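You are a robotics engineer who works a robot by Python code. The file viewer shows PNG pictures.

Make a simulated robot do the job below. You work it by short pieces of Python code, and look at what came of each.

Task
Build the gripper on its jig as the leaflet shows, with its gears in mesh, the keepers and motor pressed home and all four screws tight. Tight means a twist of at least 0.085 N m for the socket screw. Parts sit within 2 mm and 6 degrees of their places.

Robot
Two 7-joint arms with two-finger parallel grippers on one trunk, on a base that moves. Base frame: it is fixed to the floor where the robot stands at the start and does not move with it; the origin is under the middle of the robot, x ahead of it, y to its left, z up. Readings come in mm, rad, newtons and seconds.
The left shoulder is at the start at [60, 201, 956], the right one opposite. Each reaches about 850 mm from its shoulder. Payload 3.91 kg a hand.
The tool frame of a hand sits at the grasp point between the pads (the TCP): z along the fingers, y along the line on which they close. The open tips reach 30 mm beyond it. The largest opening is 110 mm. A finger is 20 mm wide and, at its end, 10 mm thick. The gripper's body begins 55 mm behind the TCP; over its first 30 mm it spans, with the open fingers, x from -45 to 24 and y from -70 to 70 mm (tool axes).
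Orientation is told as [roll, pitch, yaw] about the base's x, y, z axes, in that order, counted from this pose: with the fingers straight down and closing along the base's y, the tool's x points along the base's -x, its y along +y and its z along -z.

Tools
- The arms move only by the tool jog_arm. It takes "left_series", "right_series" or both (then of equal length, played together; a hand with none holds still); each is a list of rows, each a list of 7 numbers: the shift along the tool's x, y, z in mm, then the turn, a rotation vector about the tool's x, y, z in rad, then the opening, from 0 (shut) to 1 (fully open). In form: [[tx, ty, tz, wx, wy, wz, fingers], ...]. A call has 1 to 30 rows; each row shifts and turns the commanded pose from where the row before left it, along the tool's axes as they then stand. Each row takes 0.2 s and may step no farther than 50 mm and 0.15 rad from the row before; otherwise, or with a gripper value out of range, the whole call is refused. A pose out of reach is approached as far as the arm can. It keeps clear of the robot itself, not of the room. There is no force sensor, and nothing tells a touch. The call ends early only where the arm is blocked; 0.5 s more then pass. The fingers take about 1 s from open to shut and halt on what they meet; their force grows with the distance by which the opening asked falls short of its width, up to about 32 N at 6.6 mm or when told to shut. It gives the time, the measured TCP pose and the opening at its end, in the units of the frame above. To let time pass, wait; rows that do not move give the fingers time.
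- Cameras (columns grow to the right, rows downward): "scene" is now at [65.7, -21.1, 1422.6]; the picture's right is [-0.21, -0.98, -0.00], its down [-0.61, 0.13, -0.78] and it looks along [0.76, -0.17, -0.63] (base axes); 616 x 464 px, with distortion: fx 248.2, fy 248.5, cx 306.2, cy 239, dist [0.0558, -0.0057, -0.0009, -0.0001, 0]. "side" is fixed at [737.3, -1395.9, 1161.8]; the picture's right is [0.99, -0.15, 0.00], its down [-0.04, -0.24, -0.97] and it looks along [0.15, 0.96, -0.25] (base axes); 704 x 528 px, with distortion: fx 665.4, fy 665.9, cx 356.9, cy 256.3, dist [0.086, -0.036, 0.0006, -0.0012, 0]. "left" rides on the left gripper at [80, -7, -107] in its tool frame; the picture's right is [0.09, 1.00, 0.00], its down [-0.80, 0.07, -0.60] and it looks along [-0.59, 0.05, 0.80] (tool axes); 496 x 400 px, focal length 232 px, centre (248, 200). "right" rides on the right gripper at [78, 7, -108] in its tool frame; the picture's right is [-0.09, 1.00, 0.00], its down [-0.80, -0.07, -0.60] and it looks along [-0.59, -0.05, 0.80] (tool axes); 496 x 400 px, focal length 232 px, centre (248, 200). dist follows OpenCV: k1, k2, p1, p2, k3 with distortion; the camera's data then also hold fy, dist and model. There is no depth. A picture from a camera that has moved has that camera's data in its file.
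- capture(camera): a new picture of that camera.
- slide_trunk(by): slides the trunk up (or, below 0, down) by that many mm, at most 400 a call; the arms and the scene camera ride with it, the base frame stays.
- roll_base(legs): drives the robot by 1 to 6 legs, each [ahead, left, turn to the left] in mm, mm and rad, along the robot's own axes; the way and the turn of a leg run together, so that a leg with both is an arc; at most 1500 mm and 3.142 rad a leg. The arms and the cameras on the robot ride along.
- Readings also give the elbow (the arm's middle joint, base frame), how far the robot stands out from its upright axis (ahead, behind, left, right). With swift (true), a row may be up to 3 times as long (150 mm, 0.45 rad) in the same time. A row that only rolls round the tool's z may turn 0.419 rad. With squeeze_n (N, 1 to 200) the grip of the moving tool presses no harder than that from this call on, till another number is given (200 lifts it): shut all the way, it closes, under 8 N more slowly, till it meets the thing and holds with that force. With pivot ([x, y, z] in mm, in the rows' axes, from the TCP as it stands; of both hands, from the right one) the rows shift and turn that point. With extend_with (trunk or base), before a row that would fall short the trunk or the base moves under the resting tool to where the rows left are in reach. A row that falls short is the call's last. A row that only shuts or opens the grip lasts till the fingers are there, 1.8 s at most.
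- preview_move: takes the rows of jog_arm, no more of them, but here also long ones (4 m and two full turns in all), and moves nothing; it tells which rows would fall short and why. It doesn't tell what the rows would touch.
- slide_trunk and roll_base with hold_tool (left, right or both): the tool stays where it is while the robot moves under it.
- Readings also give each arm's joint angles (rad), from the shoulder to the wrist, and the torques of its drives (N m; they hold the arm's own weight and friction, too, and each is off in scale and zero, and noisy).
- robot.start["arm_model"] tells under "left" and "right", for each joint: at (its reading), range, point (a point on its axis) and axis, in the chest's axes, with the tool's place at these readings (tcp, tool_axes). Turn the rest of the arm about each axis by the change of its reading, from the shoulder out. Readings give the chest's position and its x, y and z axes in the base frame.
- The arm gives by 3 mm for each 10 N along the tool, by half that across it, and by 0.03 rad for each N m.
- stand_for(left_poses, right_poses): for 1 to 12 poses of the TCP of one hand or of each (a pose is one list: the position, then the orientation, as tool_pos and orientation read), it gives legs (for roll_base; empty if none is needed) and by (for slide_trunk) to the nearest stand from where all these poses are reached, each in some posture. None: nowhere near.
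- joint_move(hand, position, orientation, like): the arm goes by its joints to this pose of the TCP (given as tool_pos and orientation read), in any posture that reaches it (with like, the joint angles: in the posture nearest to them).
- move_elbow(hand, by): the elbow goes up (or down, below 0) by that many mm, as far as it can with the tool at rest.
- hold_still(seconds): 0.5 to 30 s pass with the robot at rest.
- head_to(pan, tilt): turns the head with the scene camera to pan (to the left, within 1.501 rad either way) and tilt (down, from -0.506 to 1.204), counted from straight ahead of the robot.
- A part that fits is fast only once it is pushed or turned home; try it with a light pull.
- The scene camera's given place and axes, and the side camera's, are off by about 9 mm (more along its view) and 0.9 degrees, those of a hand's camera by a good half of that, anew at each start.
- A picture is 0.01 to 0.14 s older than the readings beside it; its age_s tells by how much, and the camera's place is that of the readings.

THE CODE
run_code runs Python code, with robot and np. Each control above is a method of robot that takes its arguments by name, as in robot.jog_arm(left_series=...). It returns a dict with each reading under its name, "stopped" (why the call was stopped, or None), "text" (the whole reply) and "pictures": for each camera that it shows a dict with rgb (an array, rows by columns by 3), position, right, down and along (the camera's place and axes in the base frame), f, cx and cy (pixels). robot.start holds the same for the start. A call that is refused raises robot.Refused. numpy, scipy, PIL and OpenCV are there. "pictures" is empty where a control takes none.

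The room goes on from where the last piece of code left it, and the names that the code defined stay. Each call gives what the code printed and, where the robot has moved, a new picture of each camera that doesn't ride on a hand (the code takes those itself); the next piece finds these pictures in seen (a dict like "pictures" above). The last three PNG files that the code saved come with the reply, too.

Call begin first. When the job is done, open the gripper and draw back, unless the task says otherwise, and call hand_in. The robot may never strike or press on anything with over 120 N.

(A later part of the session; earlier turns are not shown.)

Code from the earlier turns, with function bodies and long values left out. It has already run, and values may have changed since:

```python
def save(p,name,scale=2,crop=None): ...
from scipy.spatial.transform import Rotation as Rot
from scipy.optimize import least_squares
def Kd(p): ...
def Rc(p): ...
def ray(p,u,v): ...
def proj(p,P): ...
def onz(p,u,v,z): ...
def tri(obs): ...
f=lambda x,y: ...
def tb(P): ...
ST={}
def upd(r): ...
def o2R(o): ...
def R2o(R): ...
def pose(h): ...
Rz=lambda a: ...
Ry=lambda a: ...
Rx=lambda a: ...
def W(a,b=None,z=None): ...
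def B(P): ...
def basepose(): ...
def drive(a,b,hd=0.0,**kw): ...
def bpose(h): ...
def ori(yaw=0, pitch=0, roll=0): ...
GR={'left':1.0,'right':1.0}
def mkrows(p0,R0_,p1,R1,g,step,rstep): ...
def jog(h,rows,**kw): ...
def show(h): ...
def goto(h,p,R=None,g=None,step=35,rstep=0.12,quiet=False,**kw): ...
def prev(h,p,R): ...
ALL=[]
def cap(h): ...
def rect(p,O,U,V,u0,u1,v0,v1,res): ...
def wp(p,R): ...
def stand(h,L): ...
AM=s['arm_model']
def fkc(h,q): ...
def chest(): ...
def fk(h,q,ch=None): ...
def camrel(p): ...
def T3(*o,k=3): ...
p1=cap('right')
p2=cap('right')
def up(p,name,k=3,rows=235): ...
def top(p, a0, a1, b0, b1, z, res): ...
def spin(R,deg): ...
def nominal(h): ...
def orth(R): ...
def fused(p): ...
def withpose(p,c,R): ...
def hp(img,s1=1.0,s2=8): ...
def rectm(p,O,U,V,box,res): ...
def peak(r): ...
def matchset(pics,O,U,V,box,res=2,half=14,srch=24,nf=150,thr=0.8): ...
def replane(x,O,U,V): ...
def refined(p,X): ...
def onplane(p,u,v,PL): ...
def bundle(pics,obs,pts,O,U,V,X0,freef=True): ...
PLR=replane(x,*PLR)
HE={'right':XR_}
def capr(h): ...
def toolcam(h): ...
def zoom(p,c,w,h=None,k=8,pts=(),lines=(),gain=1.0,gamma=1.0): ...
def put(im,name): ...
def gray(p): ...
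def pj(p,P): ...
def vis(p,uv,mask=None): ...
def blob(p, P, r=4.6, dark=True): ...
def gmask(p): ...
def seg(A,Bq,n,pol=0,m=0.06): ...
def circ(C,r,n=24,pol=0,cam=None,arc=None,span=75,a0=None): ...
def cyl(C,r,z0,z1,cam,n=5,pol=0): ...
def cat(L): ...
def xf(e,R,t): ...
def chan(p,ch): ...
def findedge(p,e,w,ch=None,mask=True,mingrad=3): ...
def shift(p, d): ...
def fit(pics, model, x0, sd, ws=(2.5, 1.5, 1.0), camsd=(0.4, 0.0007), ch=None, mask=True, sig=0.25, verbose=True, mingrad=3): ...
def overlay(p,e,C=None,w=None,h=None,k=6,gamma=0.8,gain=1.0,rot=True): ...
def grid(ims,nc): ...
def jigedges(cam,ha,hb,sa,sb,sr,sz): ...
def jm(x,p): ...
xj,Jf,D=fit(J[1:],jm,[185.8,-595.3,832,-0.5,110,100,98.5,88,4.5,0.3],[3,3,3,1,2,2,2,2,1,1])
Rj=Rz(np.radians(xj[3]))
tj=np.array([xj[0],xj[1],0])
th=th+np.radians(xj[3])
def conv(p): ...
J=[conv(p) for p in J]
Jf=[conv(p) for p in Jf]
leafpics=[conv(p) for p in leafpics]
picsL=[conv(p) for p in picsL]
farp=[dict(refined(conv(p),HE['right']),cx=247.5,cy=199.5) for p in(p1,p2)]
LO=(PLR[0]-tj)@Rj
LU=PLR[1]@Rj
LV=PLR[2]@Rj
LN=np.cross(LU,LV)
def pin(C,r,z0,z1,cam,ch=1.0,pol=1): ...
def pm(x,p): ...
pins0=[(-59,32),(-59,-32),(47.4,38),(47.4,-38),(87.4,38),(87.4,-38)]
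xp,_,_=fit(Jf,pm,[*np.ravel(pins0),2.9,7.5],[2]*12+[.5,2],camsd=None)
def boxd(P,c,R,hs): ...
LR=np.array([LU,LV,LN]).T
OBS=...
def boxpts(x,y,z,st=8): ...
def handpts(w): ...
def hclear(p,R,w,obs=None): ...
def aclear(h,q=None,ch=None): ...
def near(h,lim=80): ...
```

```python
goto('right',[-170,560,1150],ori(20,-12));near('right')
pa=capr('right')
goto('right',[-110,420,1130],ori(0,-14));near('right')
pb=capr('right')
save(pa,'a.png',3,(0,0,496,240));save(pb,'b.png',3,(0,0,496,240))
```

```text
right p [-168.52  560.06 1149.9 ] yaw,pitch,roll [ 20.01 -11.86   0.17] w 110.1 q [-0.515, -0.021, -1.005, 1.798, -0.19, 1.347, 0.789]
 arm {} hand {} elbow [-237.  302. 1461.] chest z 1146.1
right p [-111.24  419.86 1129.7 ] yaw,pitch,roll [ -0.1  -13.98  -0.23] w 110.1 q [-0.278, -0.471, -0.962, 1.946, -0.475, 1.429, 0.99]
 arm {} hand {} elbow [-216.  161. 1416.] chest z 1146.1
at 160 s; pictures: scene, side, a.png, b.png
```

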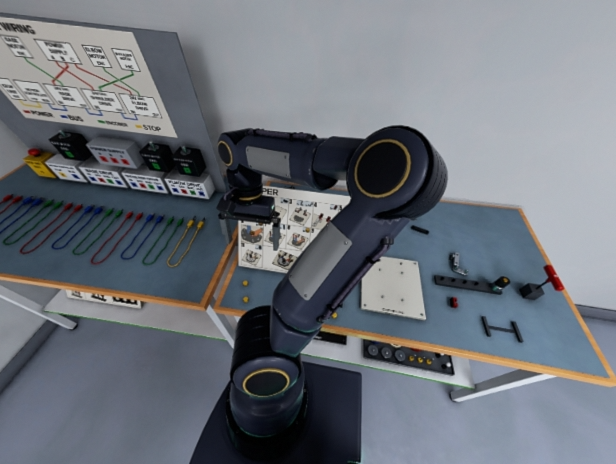

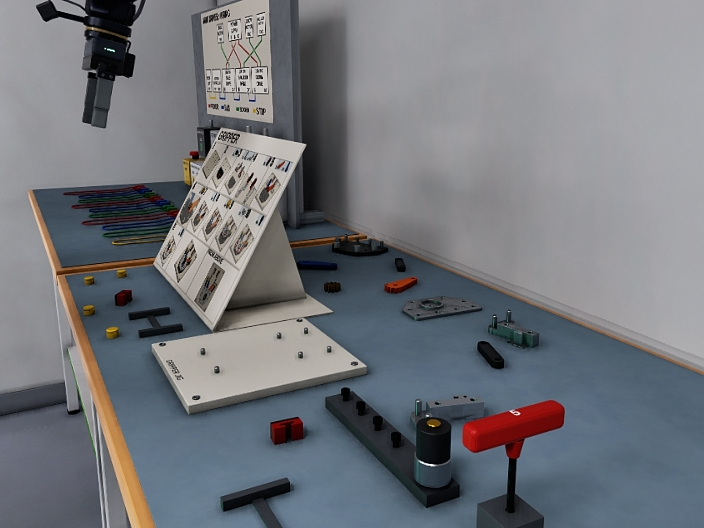

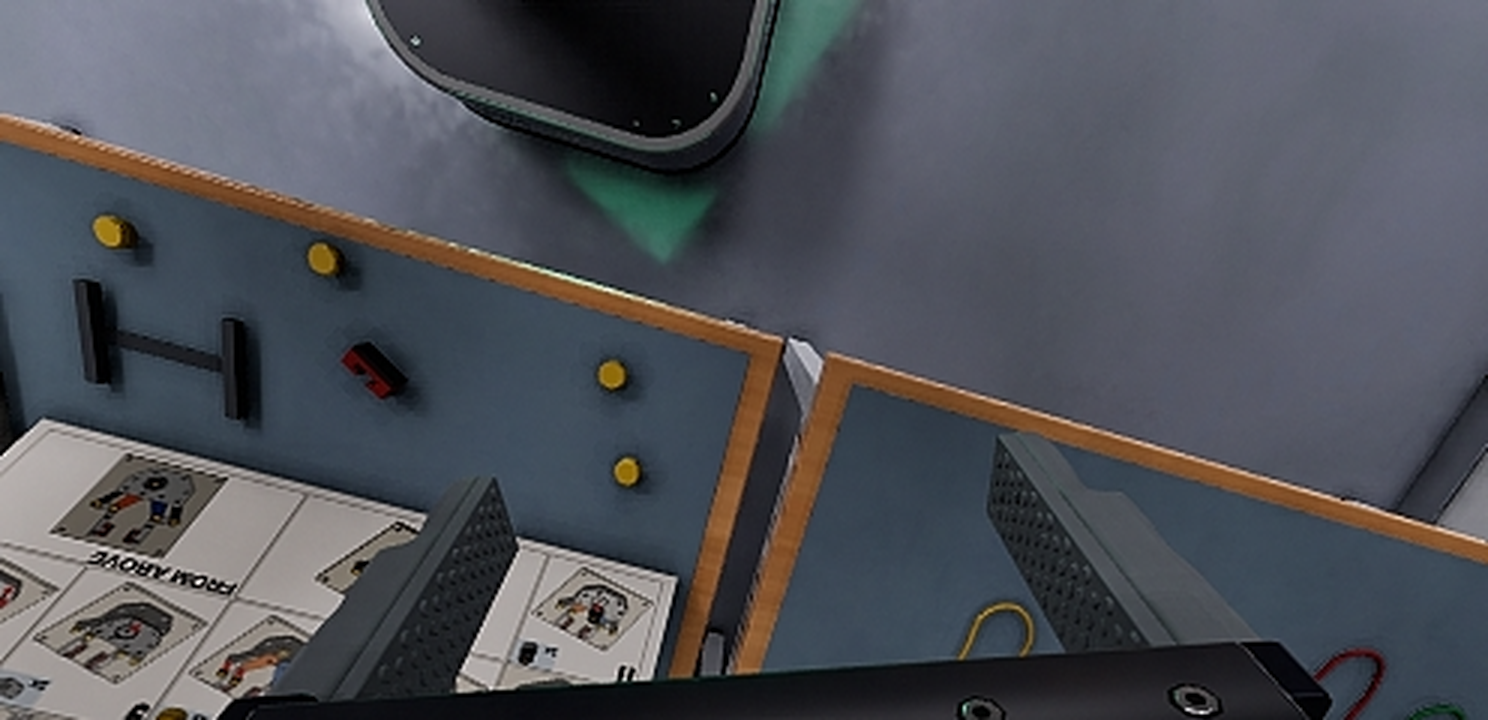

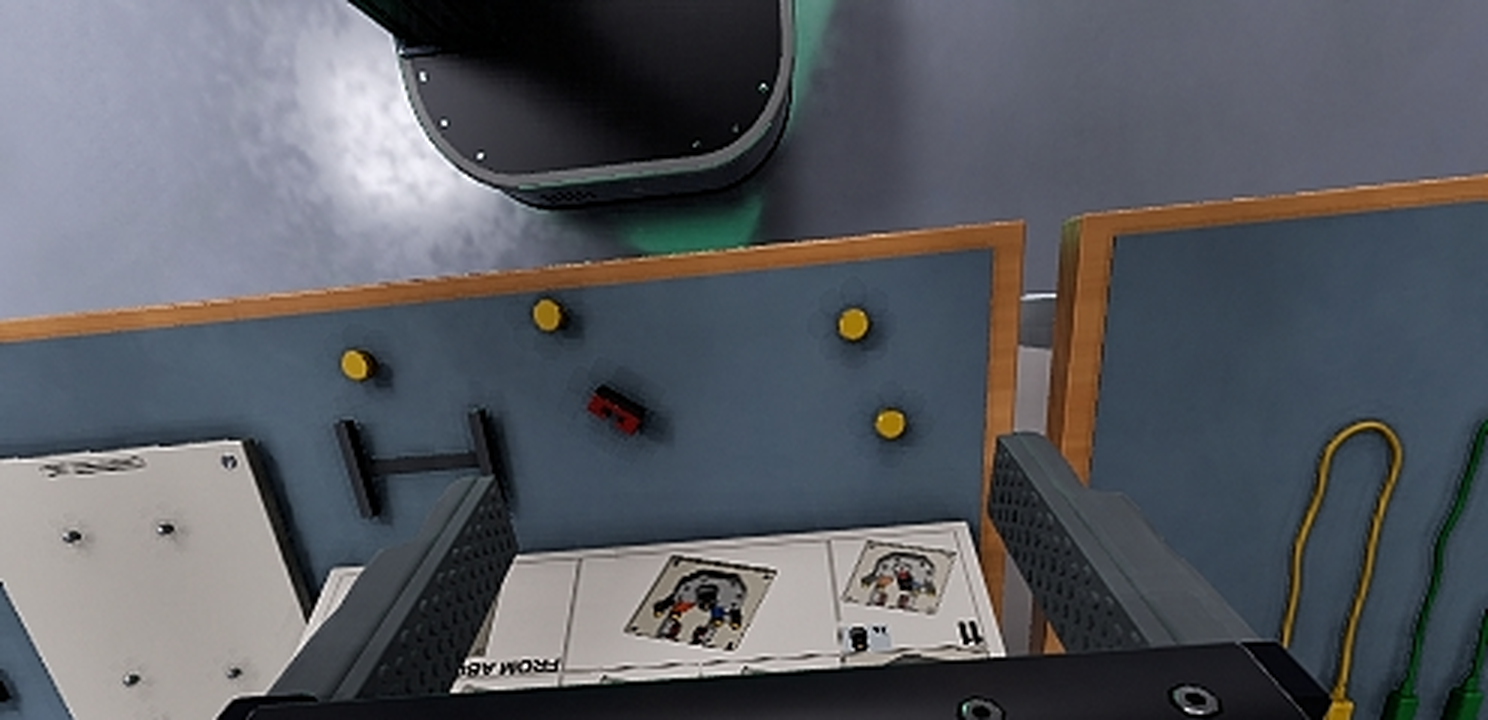

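```python
old=[p for p in ALL[:40] if p['cam']=='right' and (np.linalg.norm(p['tp']-[-70,-399.4,999.5])<3 or np.linalg.norm(p['tp']-[-92.5,-522.2,930.7])<3)]
oa,ob=[dict(refined(conv(p),HE['right']),cx=247.5,cy=199.5) for p in old]
for k,(a,b) in dict(s1=((825,91),(1010,189)),s4=((1129,169),(1241,379)),shelfR=((203,460),(188,292)),foot=((305,418),(312,277)),blk=((670,486),(709,508))).items():
    print(k,*T3((oa,*a),(ob,*b)))
for u,v in [(1000,397),(600,425)]: print('shelf',onz(oa,u/3,v/3,255))
for u,v in [(963,365),(970,350),(985,350),(1037,360),(1045,345)]: print('foot',onz(oa,u/3,v/3,0))
print('corner',T3((pa,784,338),(pb,1024,220)),'k',T3((pa,611,374),(pb,852,324)),T3((pa,626,471),(pb,889,423)),T3((pa,322,258),(pb,546,315)),T3((pa,109,231),(pb,355,365)),'pad',T3((pa,367,374),(pb,613,414)))
print('edge',onz(pb,0,319/3,820),'base',[onz(pb,u/3,v/3,z)[:2]-basepose()[:2] for u,v,z in[(560,209,30),(700,197,30),(600,180,230)]],T3((pa,637,124),(pb,696,144)),basepose())
```

```text
s1 [-456.937  287.678  232.136] [0.99, 0.99]
s4 [-359.406  611.905  240.986] [0.46, 0.46]
shelfR [-125.592 -526.058  241.804] [0.55, 0.55]
foot [-129.789 -533.423   -4.96 ] [2.67, 2.67]
blk [-56.171  78.418 272.659] [1.41, 1.41]
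shelf [-129.421  491.058  255.   ]
shelf [-132.444   -0.584  255.   ]
foot [-128.71   516.018    0.   ]
foot [-150.027  525.251    0.   ]
foot [-148.293  548.053    0.   ]
foot [-127.541  628.668    0.   ]
foot [-148.672  638.346    0.   ]
corner (array([-190.361,  575.67 ,  813.647]), [0.21, 0.21]) k (array([-144.06 ,  477.133,  828.631]), [0.57, 0.57]) (array([-86.622, 497.787, 828.742]), [0.55, 0.55]) (array([-163.899,  302.5  ,  829.036]), [0.57, 0.57]) (array([-146.646,  184.889,  831.487]), [0.57, 0.57]) pad (array([-106.365,  333.808,  835.821]), [0.75, 0.75])
edge [-189.986  -27.963  820.   ] base [array([ 236.855, -120.835]), array([240.035,  98.675]), array([236.686, -14.501])] (array([-350.52 ,  360.977,  247.064]), [2.02, 2.02]) [-563.085  247.002    1.57 ]
at 160 s; pictures: none, as the robot has not moved
```

```python
goto('right',[-60,400,1200],ori(0,0))
drive(-440,285,np.pi/2);near('right',150)
```

```text
right p [ -60.56  397.38 1200.1 ] yaw,pitch,roll [ 0.02 -0.11  0.23] w 110.1 q [-0.152, -0.539, -0.731, 1.796, -0.646, 1.555, 0.979]
base [-437.491  289.671    1.579]
 arm {} hand {'leaflet': 100.0, 'leafsup2': 144.9} elbow [-113.  178. 1409.] chest z 1145.4
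at 162 s; pictures: scene, side
```

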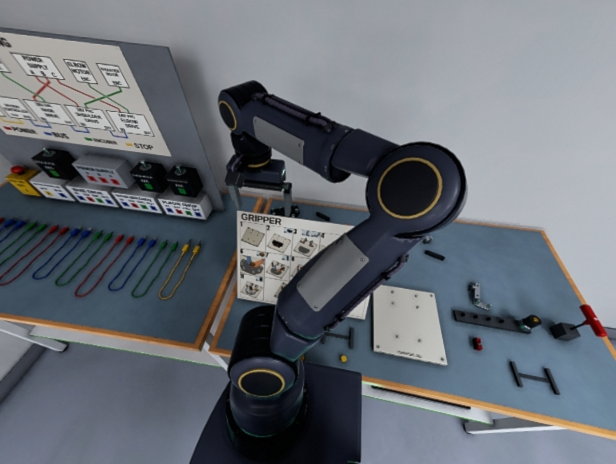

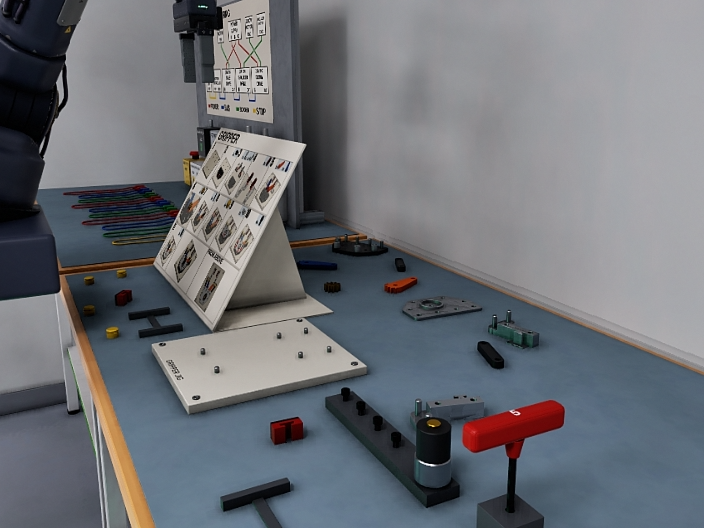

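```python
drive(-396,288,np.pi/2)
goto('right',[250,420,1190],ori(0,0));near('right',150)
goto('right',[320,420,1100],ori(30,0));near('right',150)
```

```text
STOPPED: stopped in leg 1: the robot was blocked (the scanner: something stands in the base's way); the commanded pose is now the measured one
base [-425.003  288.224    1.576]
right p [ 251.   420.9 1189.1] yaw,pitch,roll [ 0.02 -0.23  0.17] w 110.1 q [-0.864, -0.482, -1.63, 1.182, -0.707, 1.599, 0.593]
 arm {} hand {'leaflet': 129.9} elbow [  -9.  245. 1387.] chest z 1146.0
right p [ 319.05  417.48 1099.7 ] yaw,pitch,roll [30.16 -0.06 -0.23] w 110.1 q [-1.129, -0.747, -1.756, 1.002, -0.972, 1.573, 0.051]
 arm {'wall': 124.2} hand {'leaflet': 138.9, 'wall': 100.9} elbow [  58.  248. 1309.] chest z 1145.6
at 169 s; pictures: scene, side
```

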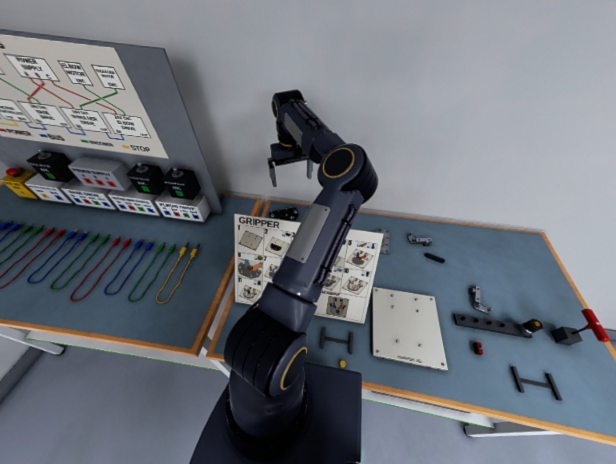

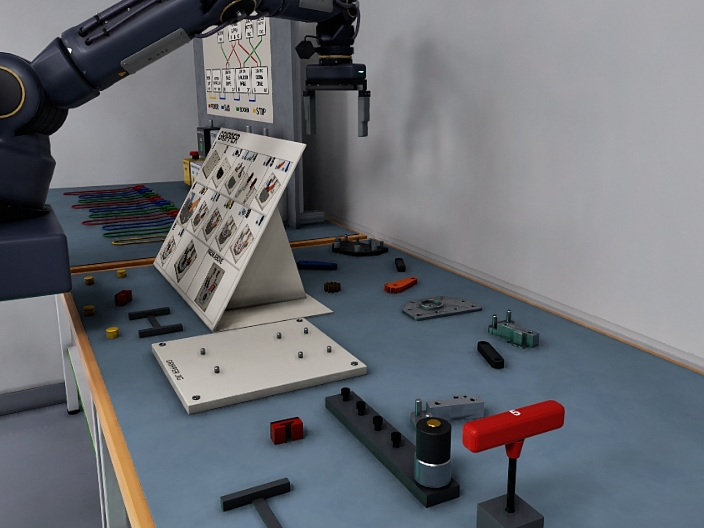

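```python
drive(-425,240,np.pi/2)
r=drive(-398,240,np.pi/2)
show('right');near('right',150)
upd(robot.move_elbow(hand='right',by=150));show('right');near('right',150)
```

```text
base [-426.391  240.697    1.566]
STOPPED: stopped in leg 1: the robot was blocked (the scanner: something stands in the base's way); the commanded pose is now the measured one
base [-423.989  239.997    1.562]
right p [ 321.44  364.89 1100.9 ] yaw,pitch,roll [29.64 -0.17 -0.23] w 110.1 q [-1.129, -0.747, -1.756, 1.002, -0.972, 1.573, 0.051]
 arm {'wall': 122.0} hand {'leaflet': 141.7, 'wall': 98.8} elbow [  57.  196. 1307.] chest z 1145.1
right p [ 321.41  365.43 1100.9 ] yaw,pitch,roll [29.75 -0.06 -0.11] w 110.1 q [-1.356, -0.52, -2.454, 1.002, -0.449, 1.386, -0.166]
 arm {'wall': 122.1} hand {'leaflet': 141.6, 'wall': 98.8} elbow [  34.  260. 1366.] chest z 1145.3
at 174 s; pictures: scene, side
```

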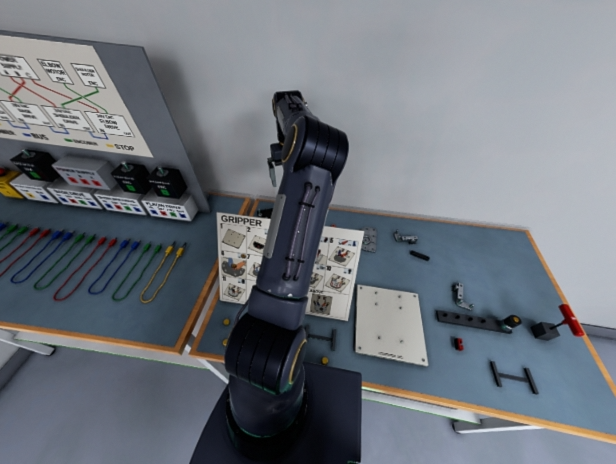

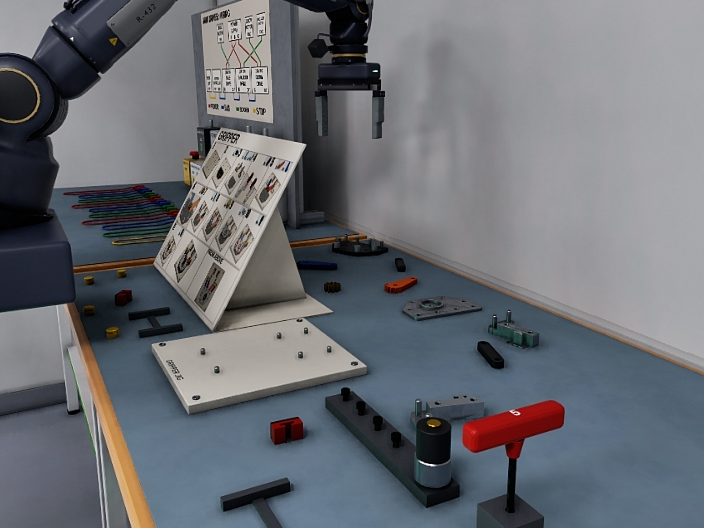

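```python
def ik(h,p,R,q0,ch=None,welb=0.002):
    lo,hi=np.array(AM[h]['range']).T;ch=ch or chest();p=np.array(p,float)
    def r(q):
        pp,RR,pts,_=fk(h,q,ch);return np.r_[pp-p,300*Rot.from_matrix(RR.T@R).as_rotvec(),welb*(pts[3][2]-1700),0.01*(q-q0)]
    o=least_squares(r,np.clip(q0,lo+.06,hi-.06),bounds=(lo+.05,hi-.05),xtol=1e-6);return o.x,np.linalg.norm(o.fun[:6])
def chestat(a,b,hd,z=1145): return np.array([a,b,z]),Rz(hd)
q0=np.array([1.6,0.8,0.3,1.0,0,1.3,0])
for nm,bb,P,R in [('pinion',170,[223,234,850],ori(90,0)),('pinion',170,[223,234,850],ori(0,-15)),('pinion',170,[223,234,850],ori(90,0,-12)),('blue',290,[262,382,850],ori(-40,0)),('blue',290,[262,382,850],ori(140,0)),('orange',150,[340,191,850],ori(25,0)),('link1',250,[405,313,850],ori(63,0)),('standoff',290,[361,489,857],ori(10,0)),('plate',290,[325,470,850],ori(113,0)),('cover',20,[329,72,850],ori(0,0))]:
    ch=chestat(-424,bb,np.pi/2);q,e=ik('right',P,R,q0,ch)
    print(nm,q.round(2),round(e,1),{k:float(v) for k,v in aclear('right',q,ch).items() if v<80},{k:v for k,v in hclear(np.array(P),R,50).items() if v<60},fk('right',q,ch)[2][3].round())
save(seen['side'],'a.png',4,(200,110,420,350))
```

```text
pinion [ 1.55  0.67 -0.01  1.59 -0.    0.53 -1.56] 0.0 {'leaflet': 8.8, 'leafsup': 8.9, 'leafsup2': 47.7} {'leafsup': -14.0, 'leafsup2': 26.0} [  64.  232. 1324.]
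pinion [ 1.56  0.77 -0.01  1.35  0.    0.93  0.01] 0.0 {'leaflet': 35.6, 'leafsup': 34.1, 'leafsup2': 73.9} {'leaflet': 53.2, 'leafsup': 28.1, 'leafsup2': 25.4} [  82.  232. 1292.]
pinion [ 1.55  0.62 -0.01  1.76 -0.02  0.2  -1.54] 0.0 {'leaflet': -23.7, 'leafsup': -12.0, 'leafsup2': 9.0} {'leafsup': -28.5, 'leafsup2': 16.1} [  56.  232. 1337.]
blue [ 1.48  0.73 -0.04  1.41 -0.    0.65  0.77] 0.0 {'leaflet': 32.4, 'leafsup': 47.5, 'leafsup2': 75.6} {'leafsup': 10.0, 'leafsup2': 40.9} [  75.  369. 1304.]
blue [ 1.48  0.73 -0.04  1.41 -0.    0.65 -2.37] 0.0 {'leaflet': 32.4, 'leafsup': 47.5, 'leafsup2': 75.6} {'leafsup': 16.2, 'leafsup2': 56.2} [  75.  369. 1304.]
orange [ 1.61  0.9   0.01  1.   -0.    0.89 -0.47] 0.0 {'leaflet': 54.4} {} [  98.  199. 1251.]
link1 [ 1.56  1.15 -0.    0.44 -0.    1.2  -1.09] 0.0 {'leaflet': 18.0, 'leafsup2': 77.5, 'wall': 38.0} {'wall': 5.4} [ 114.  311. 1168.]
standoff [ 1.3   1.02 -0.09  0.74 -0.    1.05  0.06] 0.0 {'leaflet': 45.3} {} [  98.  426. 1218.]
plate [ 1.31  0.91 -0.09  1.01 -0.    0.88 -1.75] 0.0 {'leaflet': 49.2} {} [  90.  418. 1253.]
cover [ 1.59  0.87  0.    1.07 -0.    0.85 -0.01] 0.0 {'leaflet': 66.3} {} [  95.   75. 1261.]
at 174 s; pictures: a.png
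```

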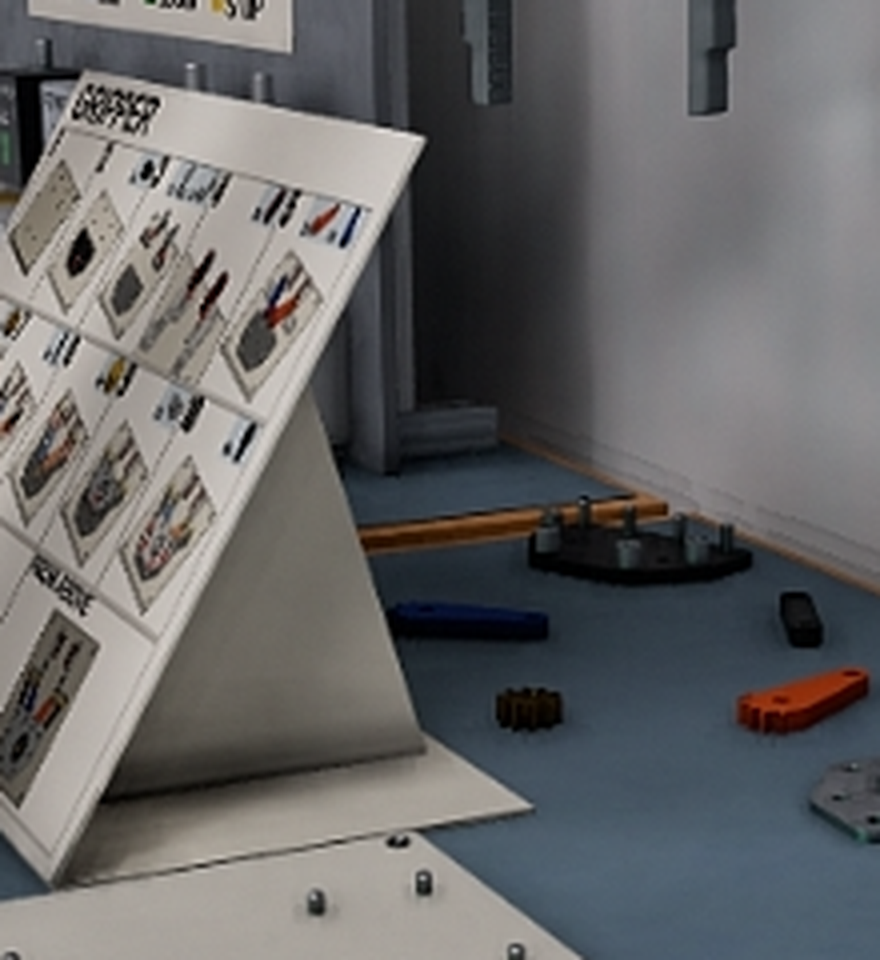

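```python
def upx(x,y,k=3,rows=235): return 495-((x+.5)/k-.5),rows-1-((y+.5)/k-.5)
print(onz(J[2],*upx(192,245),822),onz(J[2],*upx(408,228),822),onz(J[2],*upx(47,600),822))
OBS['leafsup']=(np.array([72,336,893.]),Ry(np.radians(-21)),np.array([40,150,95.]));OBS.pop('leafsup2')
OBS['foot']=(np.array([75,336,819.]),np.eye(3),np.array([95,211,4.]))
goto('right',[280,340,1230],ori(10,0))
goto('right',[100,320,1280],ori(0,0))
q,e=ik('right',[100,320,1280],ori(0,0),np.array([1.6,0.2,0,1.5,0,1.5,0]));print(q,e)
goto('right',[150,320,1230],ori(0,0))
q,e=ik('right',[150,320,1230],ori(0,0),np.array([1.6,0.2,0,1.5,0,1.5,0]));print(q,e)
```

```text
[162.649 211.215 822.   ] [163.422 127.362 822.   ] [ 47.935 208.944 822.   ]
right p [ 279.18  340.46 1231.7 ] yaw,pitch,roll [ 9.82  0.17 -0.23] w 110.1 q [-1.094, -0.342, -2.155, 0.939, -0.436, 1.653, 0.143]
right p [ 102.08  318.76 1279.7 ] yaw,pitch,roll [ 0.08 -0.34 -0.11] w 110.1 q [-0.56, 0.45, -2.557, 1.525, 0.386, 1.662, -0.339]
[ 1.58  -0.318  0.083  1.533 -0.     1.576  0.069] 3.370952791711347e-05
right p [ 150.47  321.52 1229.1 ] yaw,pitch,roll [ 0.02 -0.17  0.34] w 110.1 q [-0.466, 0.302, -2.293, 1.517, 0.316, 1.482, -0.22]
[ 1.649 -0.162  0.142  1.519 -0.     1.434  0.061] 0.00020202131019889932
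at 178 s; pictures: scene, side
```

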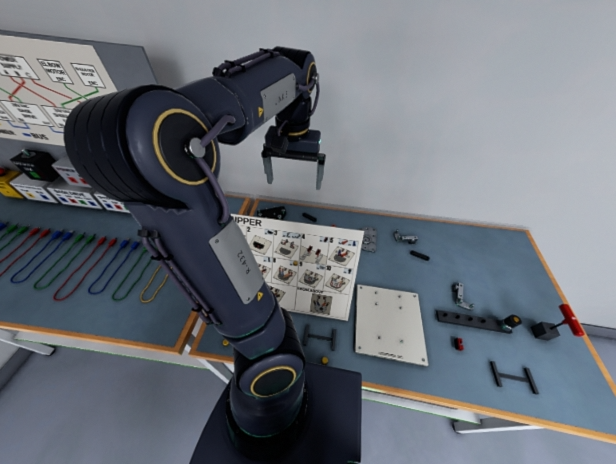

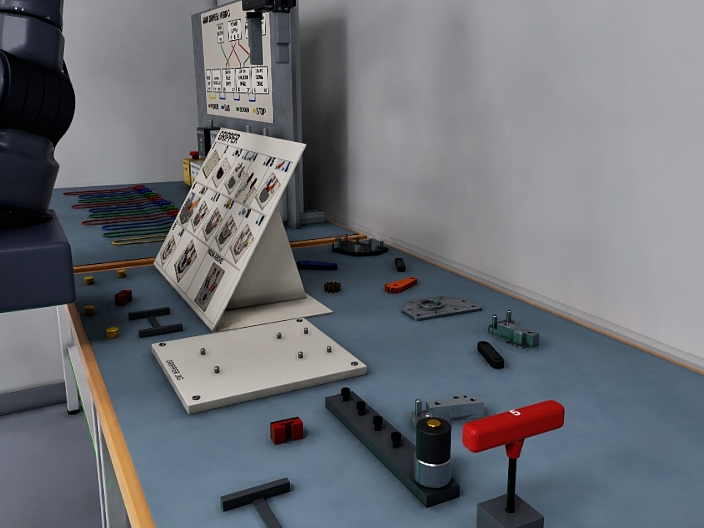

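```python
OBS['leafsup']=(np.array([87.4,336,895.]),Ry(np.radians(-23.7)),np.array([40,127,97.]));OBS['foot']=(np.array([70,336,819.]),np.eye(3),np.array([94,211,4.]))
qa=np.array(ST['right_joint angles'])
for t in np.linspace(0,1,6):
    qq=qa+(q-qa)*t;p,R,pts,_=fk('right',qq);print(p.round(),pts[3].round(),min(aclear('right',qq).values()),min(hclear(p,R,110).values()))
def jmove(h,p,R,like=None):
    w_=wp(np.array(p,float),R);kw={} if like is None else dict(like=[float(v) for v in like])
    r=upd(robot.joint_move(hand=h,position=w_[:3],orientation=w_[3:],**kw));show(h);return r
jmove('right',[150,320,1230],ori(0,0),q);near('right',150)
```

```text
[ 150.  321. 1231.] [-153.  387. 1464.] 194.2 112.9
[ 157.  314. 1179.] [-111.  367. 1457.] 145.3 63.6
[ 158.  306. 1157.] [ -93.  333. 1456.] 124.1 39.6
[ 157.  301. 1165.] [-101.  302. 1461.] 131.3 44.8
[ 155.  304. 1195.] [-127.  289. 1470.] 159.8 74.0
[ 150.  320. 1230.] [-159.  301. 1477.] 193.6 112.9
right p [ 149.3   319.91 1229.8 ] yaw,pitch,roll [ 0.13 -0.11 -0.23] w 110.1 q [1.532, -0.159, 0.049, 1.513, -0.024, 1.44, 0.08]
 arm {} hand {'leaflet': 113.0} elbow [-157.  295. 1477.] chest z 1145.1
at 183 s; pictures: scene, side
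```

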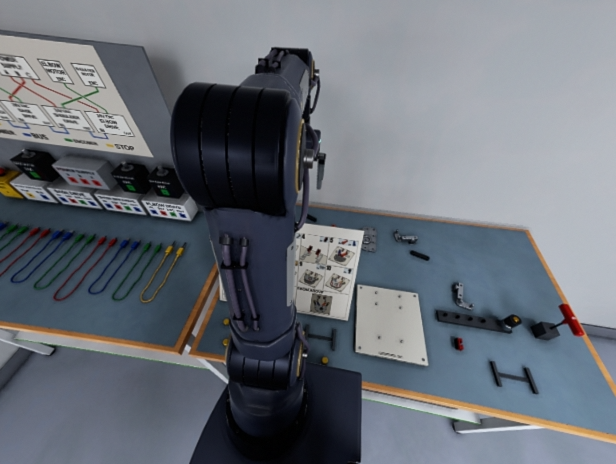

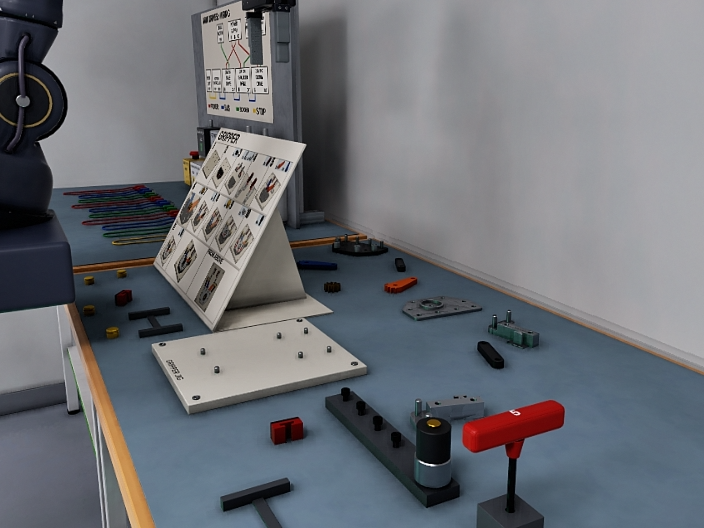

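```python
class Halt(Exception): pass
def interp(p0,R0_,p1,R1,t): return p0+(p1-p0)*t,R0_@Rot.from_rotvec(Rot.from_matrix(R0_.T@R1).as_rotvec()*t).as_matrix()
def sgo(h,p,R=None,g=None,hm=12,am=15,chunk=110,quiet=False,ign=(),**kw):
    p0,Ra=bpose(h);p=np.array(p,float);R=Ra if R is None else R;w=max(ST[h+'_width'],110*(g if g is not None else 0))
    for t in np.linspace(0,1,12)[1:]:
        c=hclear(*interp(p0,Ra,p,R,t),w);c={k:v for k,v in c.items() if k not in ign}
        if min(c.values())<hm: raise Halt(f'hand {t} {c}')
    n=int(max(1,np.ceil(np.linalg.norm(p-p0)/chunk),np.ceil(Rot.from_matrix(Ra.T@R).magnitude()/0.8)))
    for i in range(1,n+1):
        pi_,Ri=interp(p0,Ra,p,R,i/n)
        q,e=ik(h,pi_,Ri,np.array(ST[h+'_joint angles']),welb=0);c=aclear(h,q);c={k:v for k,v in c.items() if k not in ign}
        if e>1 or min(c.values())<am: raise Halt(f'arm {i}/{n} err {e} {c} {q}')
        r=goto(h,pi_,Ri,g,quiet=True,**kw)
        if r['stopped']: raise Halt('stopped')
    if not quiet: show(h);near(h)
sgo('right',[310,330,1170],ori(0,0))
sgo('right',[320,340,990],ori(0,0));F=[capr('right')]
sgo('right',[335,430,930],ori(10,0));F.append(capr('right'))
up(F[0],'a.png');up(F[1],'b.png')
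```

```text
right p [ 309.9   330.79 1170.5 ] yaw,pitch,roll [0.02 0.23 0.34] w 110.1 q [1.545, 0.363, 0.091, 0.939, -0.061, 1.489, 0.093]
 arm {} hand {} elbow [  -1.  299. 1400.] chest z 1144.5
right p [317.34 337.26 991.5 ] yaw,pitch,roll [-0.1  -0.06 -0.29] w 110.1 q [1.529, 0.574, 0.086, 1.159, -0.096, 1.063, 0.133]
 arm {} hand {} elbow [  49.  304. 1347.] chest z 1145.0
right p [335.64 429.85 930.2 ] yaw,pitch,roll [ 9.76 -0.34  0.23] w 110.1 q [1.361, 0.775, 0.086, 0.988, -0.166, 1.049, 0.141]
 arm {} hand {} elbow [  81.  346. 1293.] chest z 1145.0
at 189 s; pictures: scene, side, a.png, b.png
```

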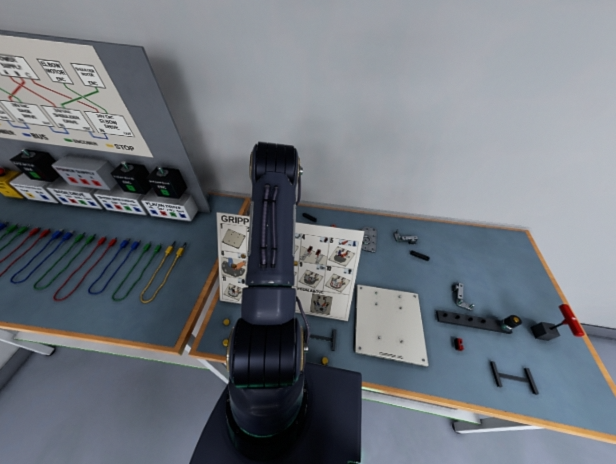

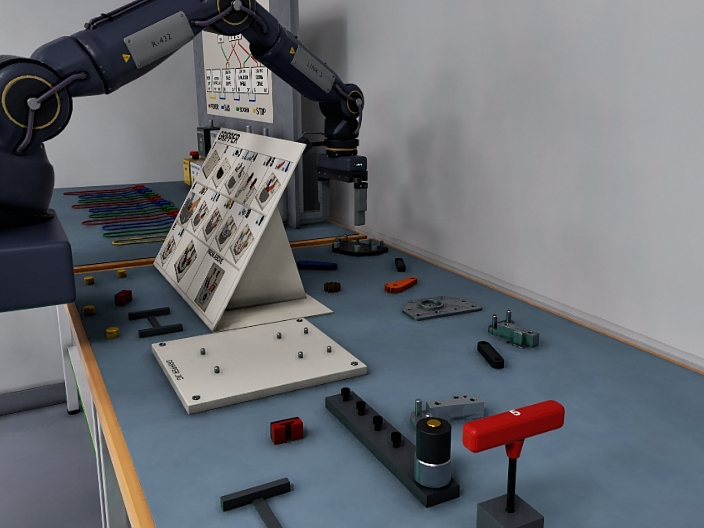

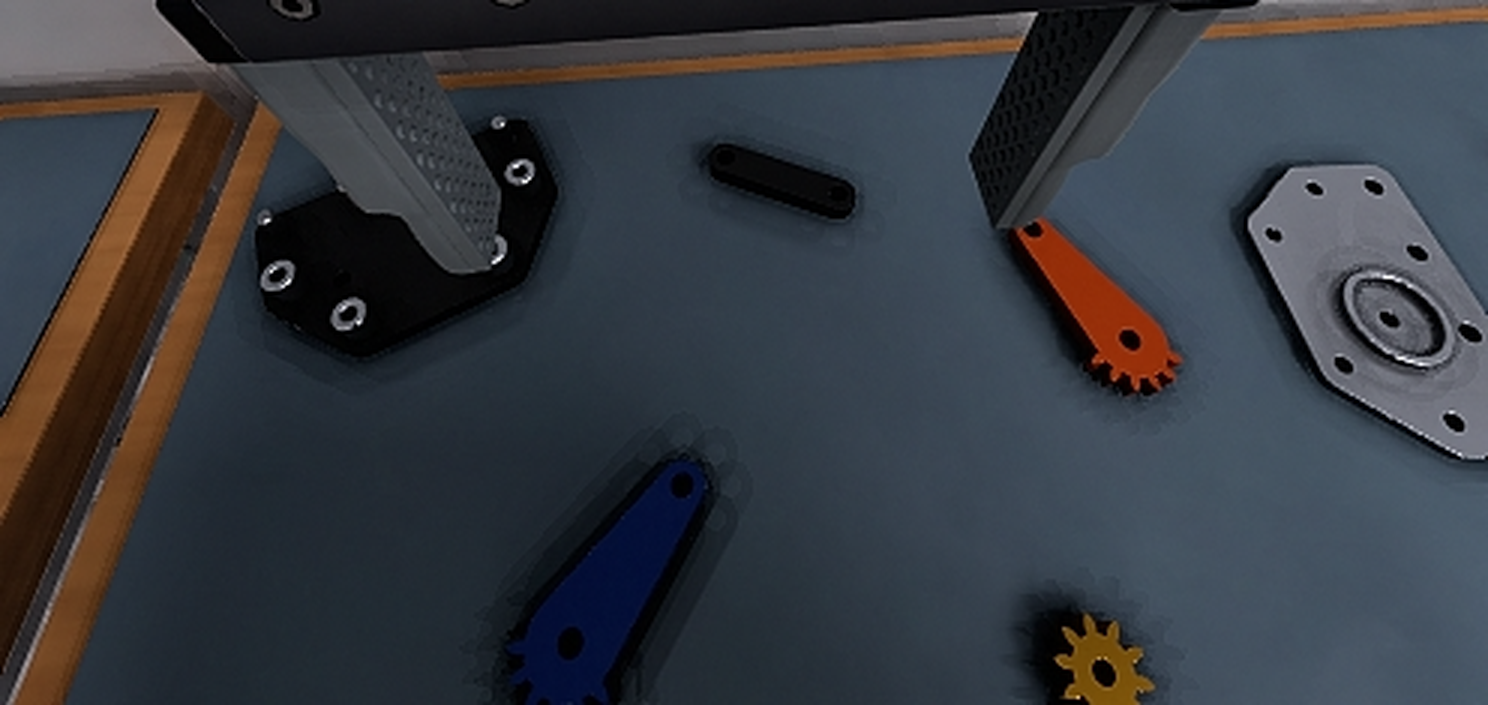

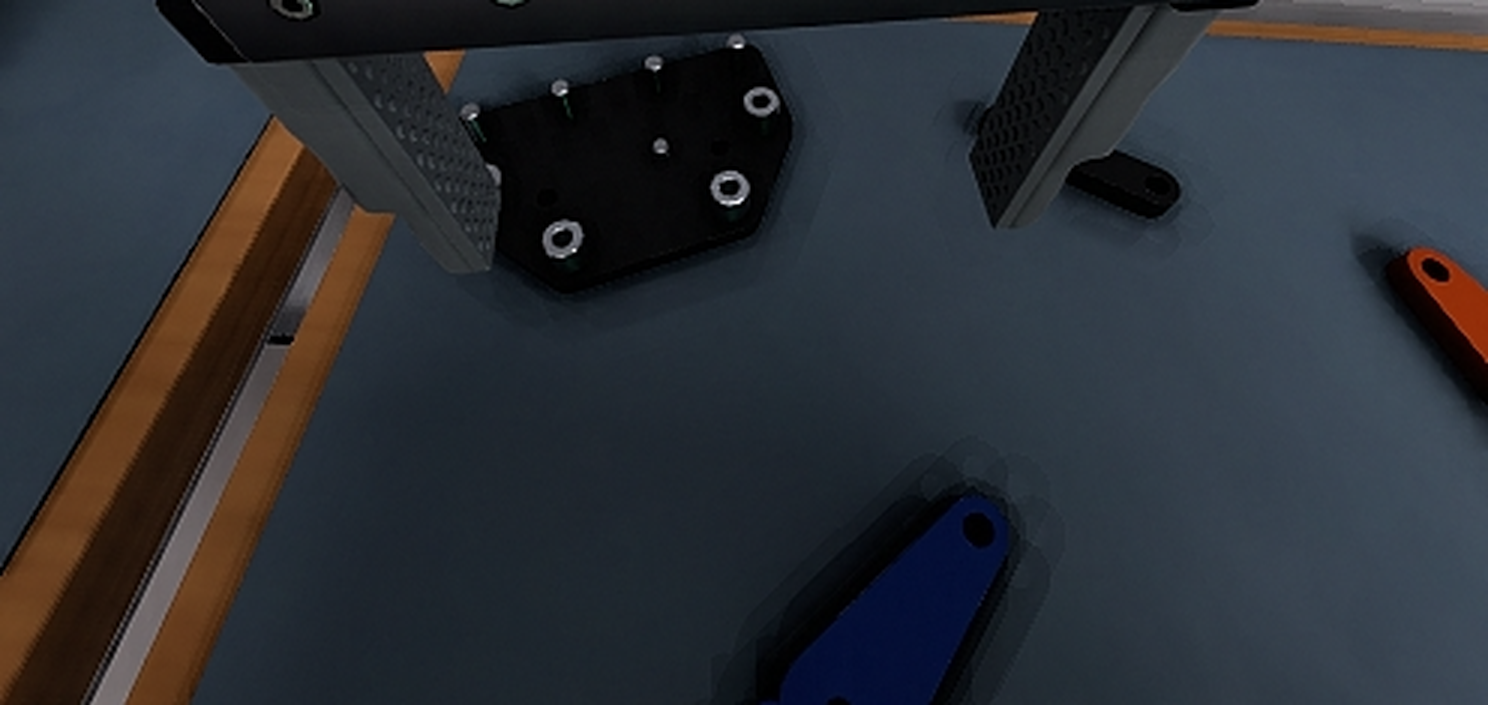

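```python
CMD={}
def resync(h=None):
    for k in([h] if h else['left','right']): p,R=bpose(k);CMD[k]=[p,R,1]
def jog(h,rows,blend=True,**kw):
    if h not in CMD: resync(h)
    r=None
    for i in range(0,len(rows),30):
        r=upd(robot.jog_arm(**{h+'_series':rows[i:i+30]},**kw))
        p,R,n=CMD[h]
        for w in rows[i:i+30]: p=p+R@np.array(w[:3]);R=R@Rot.from_rotvec(w[3:6]).as_matrix()
        pm_,Rm=bpose(h)
        if r['stopped'] or 'short' in r['text'].lower(): print(r['text'][:300]);resync(h);break
        if blend:
            if np.linalg.norm(pm_-p)>6: print('cmd/meas differ',pm_-p);p,R,n=pm_,Rm,0
            k=max(1/(n+1),0.12);p=p+k*(pm_-p);R=R@Rot.from_rotvec(k*Rot.from_matrix(R.T@Rm).as_rotvec()).as_matrix();n+=1
        CMD[h]=[p,R,n]
    return r
def goto(h,p,R=None,g=None,step=35,rstep=0.12,quiet=False,**kw):
    if h not in CMD: resync(h)
    p0,Ra,_=CMD[h]
    if R is None: R=Ra
    if g is not None: GR[h]=g
    r=jog(h,mkrows(p0,Ra,np.array(p,float),R,GR[h],step,rstep),**kw)
    if not quiet: show(h)
    return r
_drive=drive
def drive(*a,**k):
    r=_drive(*a,**k);resync();return r
_jmove=jmove
def jmove(h,*a,**k):
    r=_jmove(h,*a,**k);resync(h);return r
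def trunk(by): r=upd(robot.slide_trunk(by=by));resync();return r
def elbow(h,by): r=upd(robot.move_elbow(hand=h,by=by));return r
resync()
for P,R in [([290,370,900],ori(-30,0)),([280,380,900],ori(-90,0)),([290,270,910],ori(-30,0)),([290,240,900],ori(20,0)),([360,215,900],ori(20,0)),([370,300,910],ori(50,0))]:
    sgo('right',P,R);F.append(capr('right'))
put(grid([np.rot90(p['rgb'][:235],2) for p in F[2:]],3),'a.png')
put(grid([top(F[2],215,305,345,425,828,6),top(F[3],215,305,345,425,828,6),top(F[4],195,255,205,265,828,8),top(F[6],295,385,155,225,828,6)],4),'b.png')
```

```text
right p [289.58 369.25 901.9 ] yaw,pitch,roll [-29.78  -0.     0.17] w 110.1 q [1.4, 0.679, -0.035, 1.306, -0.038, 0.808, 0.682]
 arm {'leaflet': 70.2} hand {'leaflet': 64.3} elbow [  62.  329. 1323.] chest z 1145.0
right p [279.64 379.86 899.  ] yaw,pitch,roll [-90.34   0.06  -0.17] w 110.1 q [1.227, 0.681, -0.278, 1.34, 0.169, 0.799, 1.63]
 arm {'leaflet': 64.6} hand {'leafsup': 66.0, 'foot': 68.4} elbow [  56.  368. 1324.] chest z 1144.8
right p [291.31 270.05 908.3 ] yaw,pitch,roll [-29.78   0.11  -0.17] w 110.1 q [1.611, 0.651, -0.016, 1.321, 0.033, 0.82, 0.445]
 arm {'leaflet': 76.4} hand {'leaflet': 62.8} elbow [  63.  286. 1329.] chest z 1144.8
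right p [289.01 239.92 900.6 ] yaw,pitch,roll [20.01  0.23  0.23] w 110.1 q [1.812, 0.686, 0.213, 1.311, -0.133, 0.808, -0.38]
 arm {'leaflet': 68.4} hand {'leaflet': 58.6} elbow [  63.  245. 1320.] chest z 1144.8
right p [360.11 213.85 899.7 ] yaw,pitch,roll [19.9  -0.06  0.23] w 110.1 q [1.801, 0.876, 0.204, 0.881, -0.126, 1.045, -0.436]
 arm {'leaflet': 78.7} hand {'wall': 67.9} elbow [  89.  239. 1261.] chest z 1144.8
right p [370.18 300.44 910.4 ] yaw,pitch,roll [49.81 -0.06 -0.11] w 110.1 q [1.667, 0.873, 0.258, 0.855, -0.239, 1.086, -0.763]
 arm {'wall': 73.5} hand {'wall': 40.8} elbow [  95.  270. 1258.] chest z 1144.7
at 202 s; pictures: scene, side, a.png, b.png
```

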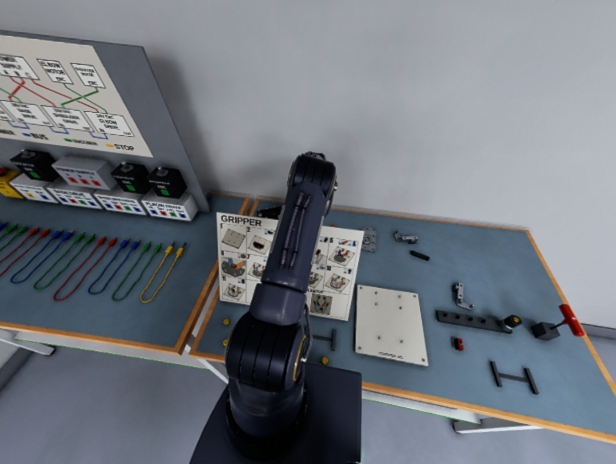

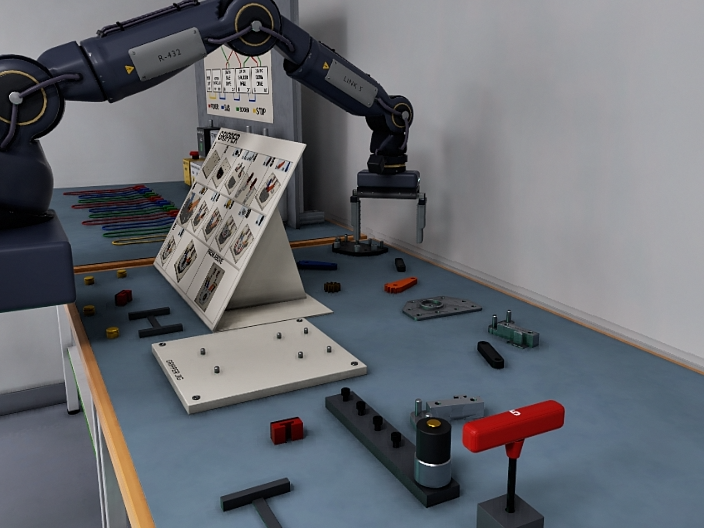

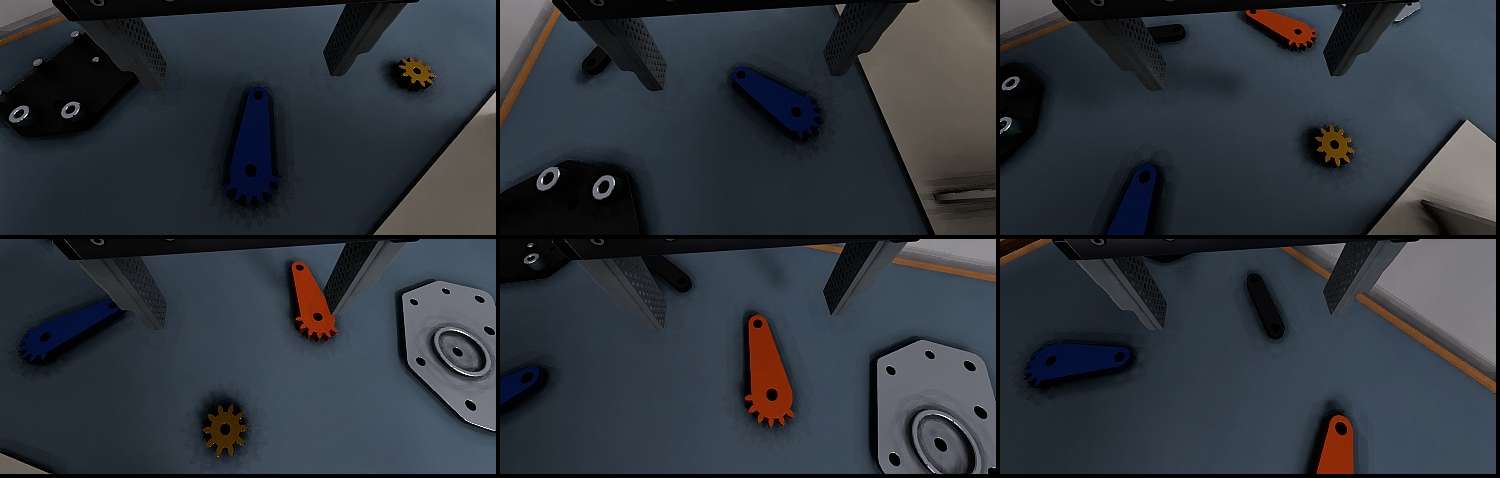

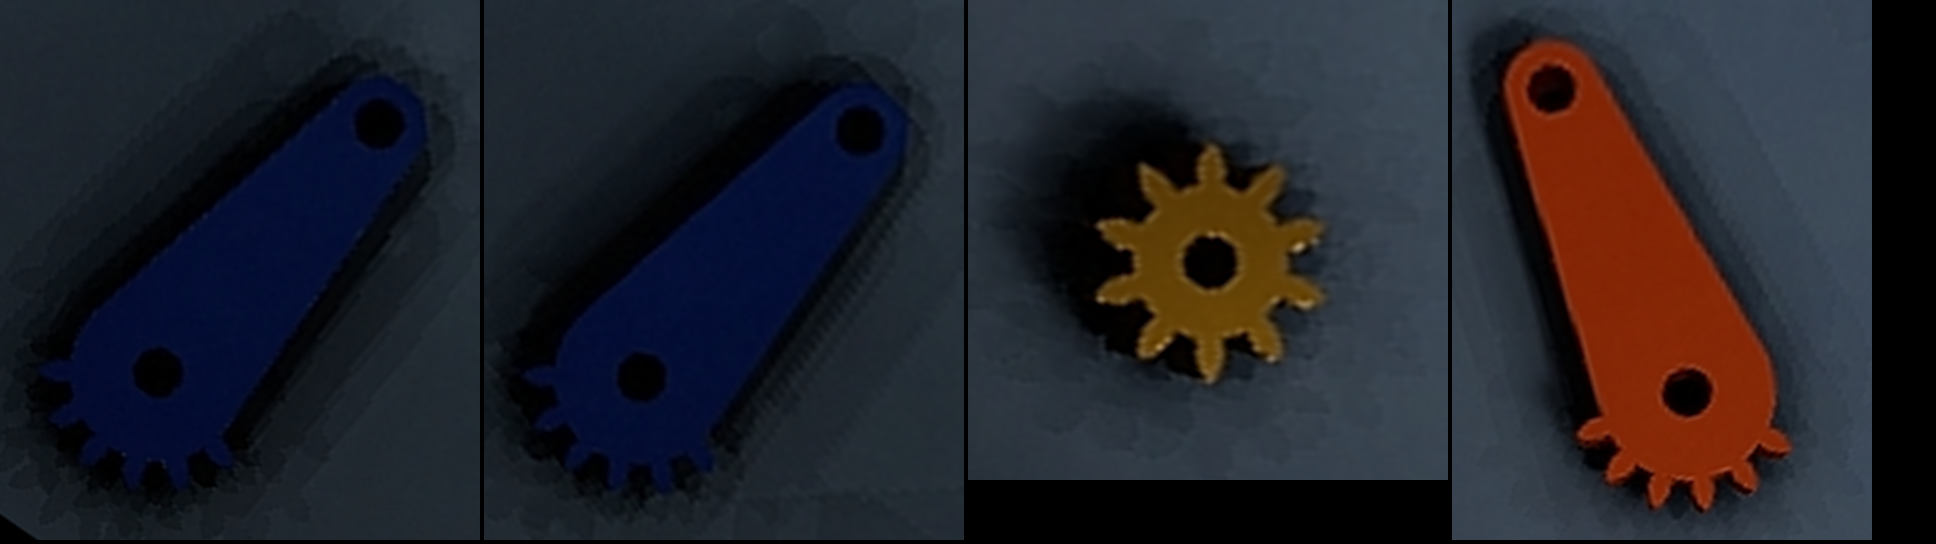

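```python
def armedges(L,r1,r2,rh,z=0,pol=-1):
    al=np.arcsin((r1-r2)/L);n=np.array([np.sin(al),np.cos(al),0]);m=n*[1,-1,1];Z=np.array([0,0,z]);E=np.array([L,0,0])
    return [seg(Z+m*r1,Z+E+m*r2,16,pol),seg(Z+E+n*r2,Z+n*r1,16,pol),circ(Z+E,r2,12,pol,a0=0,span=80),circ(Z,rh,16,-pol),circ(Z+E,rh,16,-pol)]
def P4(x): return Rz(np.radians(x[3])),np.array(x[:3])
def am_(x,p): return xf(cat(armedges(*x[4:8])),*P4(x))
CB=(0,-1,1);CO=(1,0,-0.6);CY=(0.6,0.4,-0.8)
xb,Fb,D=fit([F[0],F[2],F[3],F[4],F[5],F[7]],am_,[243,398.7,828,-41.7,55.5,14.4,8,4],[3,3,3,3,2,1,1,1],ch=CB,ws=(3,2,1.2))
xo,Fo,D=fit([F[0],F[4],F[5],F[6],F[7]],am_,[319.6,185.7,828,24,55.5,14.4,8,4],[3,3,3,3,2,1,1,1],ch=CO,ws=(3,2,1.2))
def teeth(ans,r0,r1,w0,w1,z=0,pol=-1,n=3):
    o=[]
    for a in ans:
        R=Rz(a);o+=[xf(seg([r0,-w0,z],[r1,-w1,z],n,pol,0),R,0),xf(seg([r1,w1,z],[r0,w0,z],n,pol,0),R,0)]
    return o
def pinedges(rh=3.5,w0=1.55,w1=1.1,rr=9.5):
    an=np.arange(10)*np.pi/5
    return teeth(an,11,13.5,w0,w1)+[circ([0,0,0],rh,16,1)]+[circ([0,0,0],rr,1,-1,a0=a+np.pi/10,span=0) for a in an]
def pim(x,p): return xf(cat(pinedges(*x[4:8])),*P4(x))
xg,Fg,D=fit([F[0],F[2],F[4],F[5]],pim,[222.2,238.6,828,0,3.5,1.55,1.1,9.5],[3,3,3,5,1,.5,.5,1],ch=CY,ws=(2,1.5,1.0))
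put(grid([overlay(Fb[1],am_(xb,Fb[1]),k=4),overlay(Fo[3],am_(xo,Fo[3]),k=4),overlay(Fg[3],pim(xg,Fg[3]),k=7),overlay(Fg[1],pim(xg,Fg[1]),k=7)],4),'a.png')
```

```text
fit n 397 med 0.093 inl 0.99 
 x [242.72 399.08 830.43 -41.71  54.61  14.56   7.94   3.9 ] 
 sd [0.17 0.21 0.39 0.05 0.11 0.04 0.03 0.02]
fit n 275 med 0.057 inl 1.0 
 x [318.87 185.46 830.86  23.99  54.68  14.55   7.86   3.89] 
 sd [0.25 0.27 0.61 0.06 0.18 0.06 0.04 0.02]
fit n 141 med 0.161 inl 0.8 
 x [221.88 237.41 826.2   -0.45   3.32   1.82   1.52   9.89] 
 sd [0.21 0.31 0.65 0.11 0.04 0.03 0.04 0.06]
at 202 s; pictures: a.png
```

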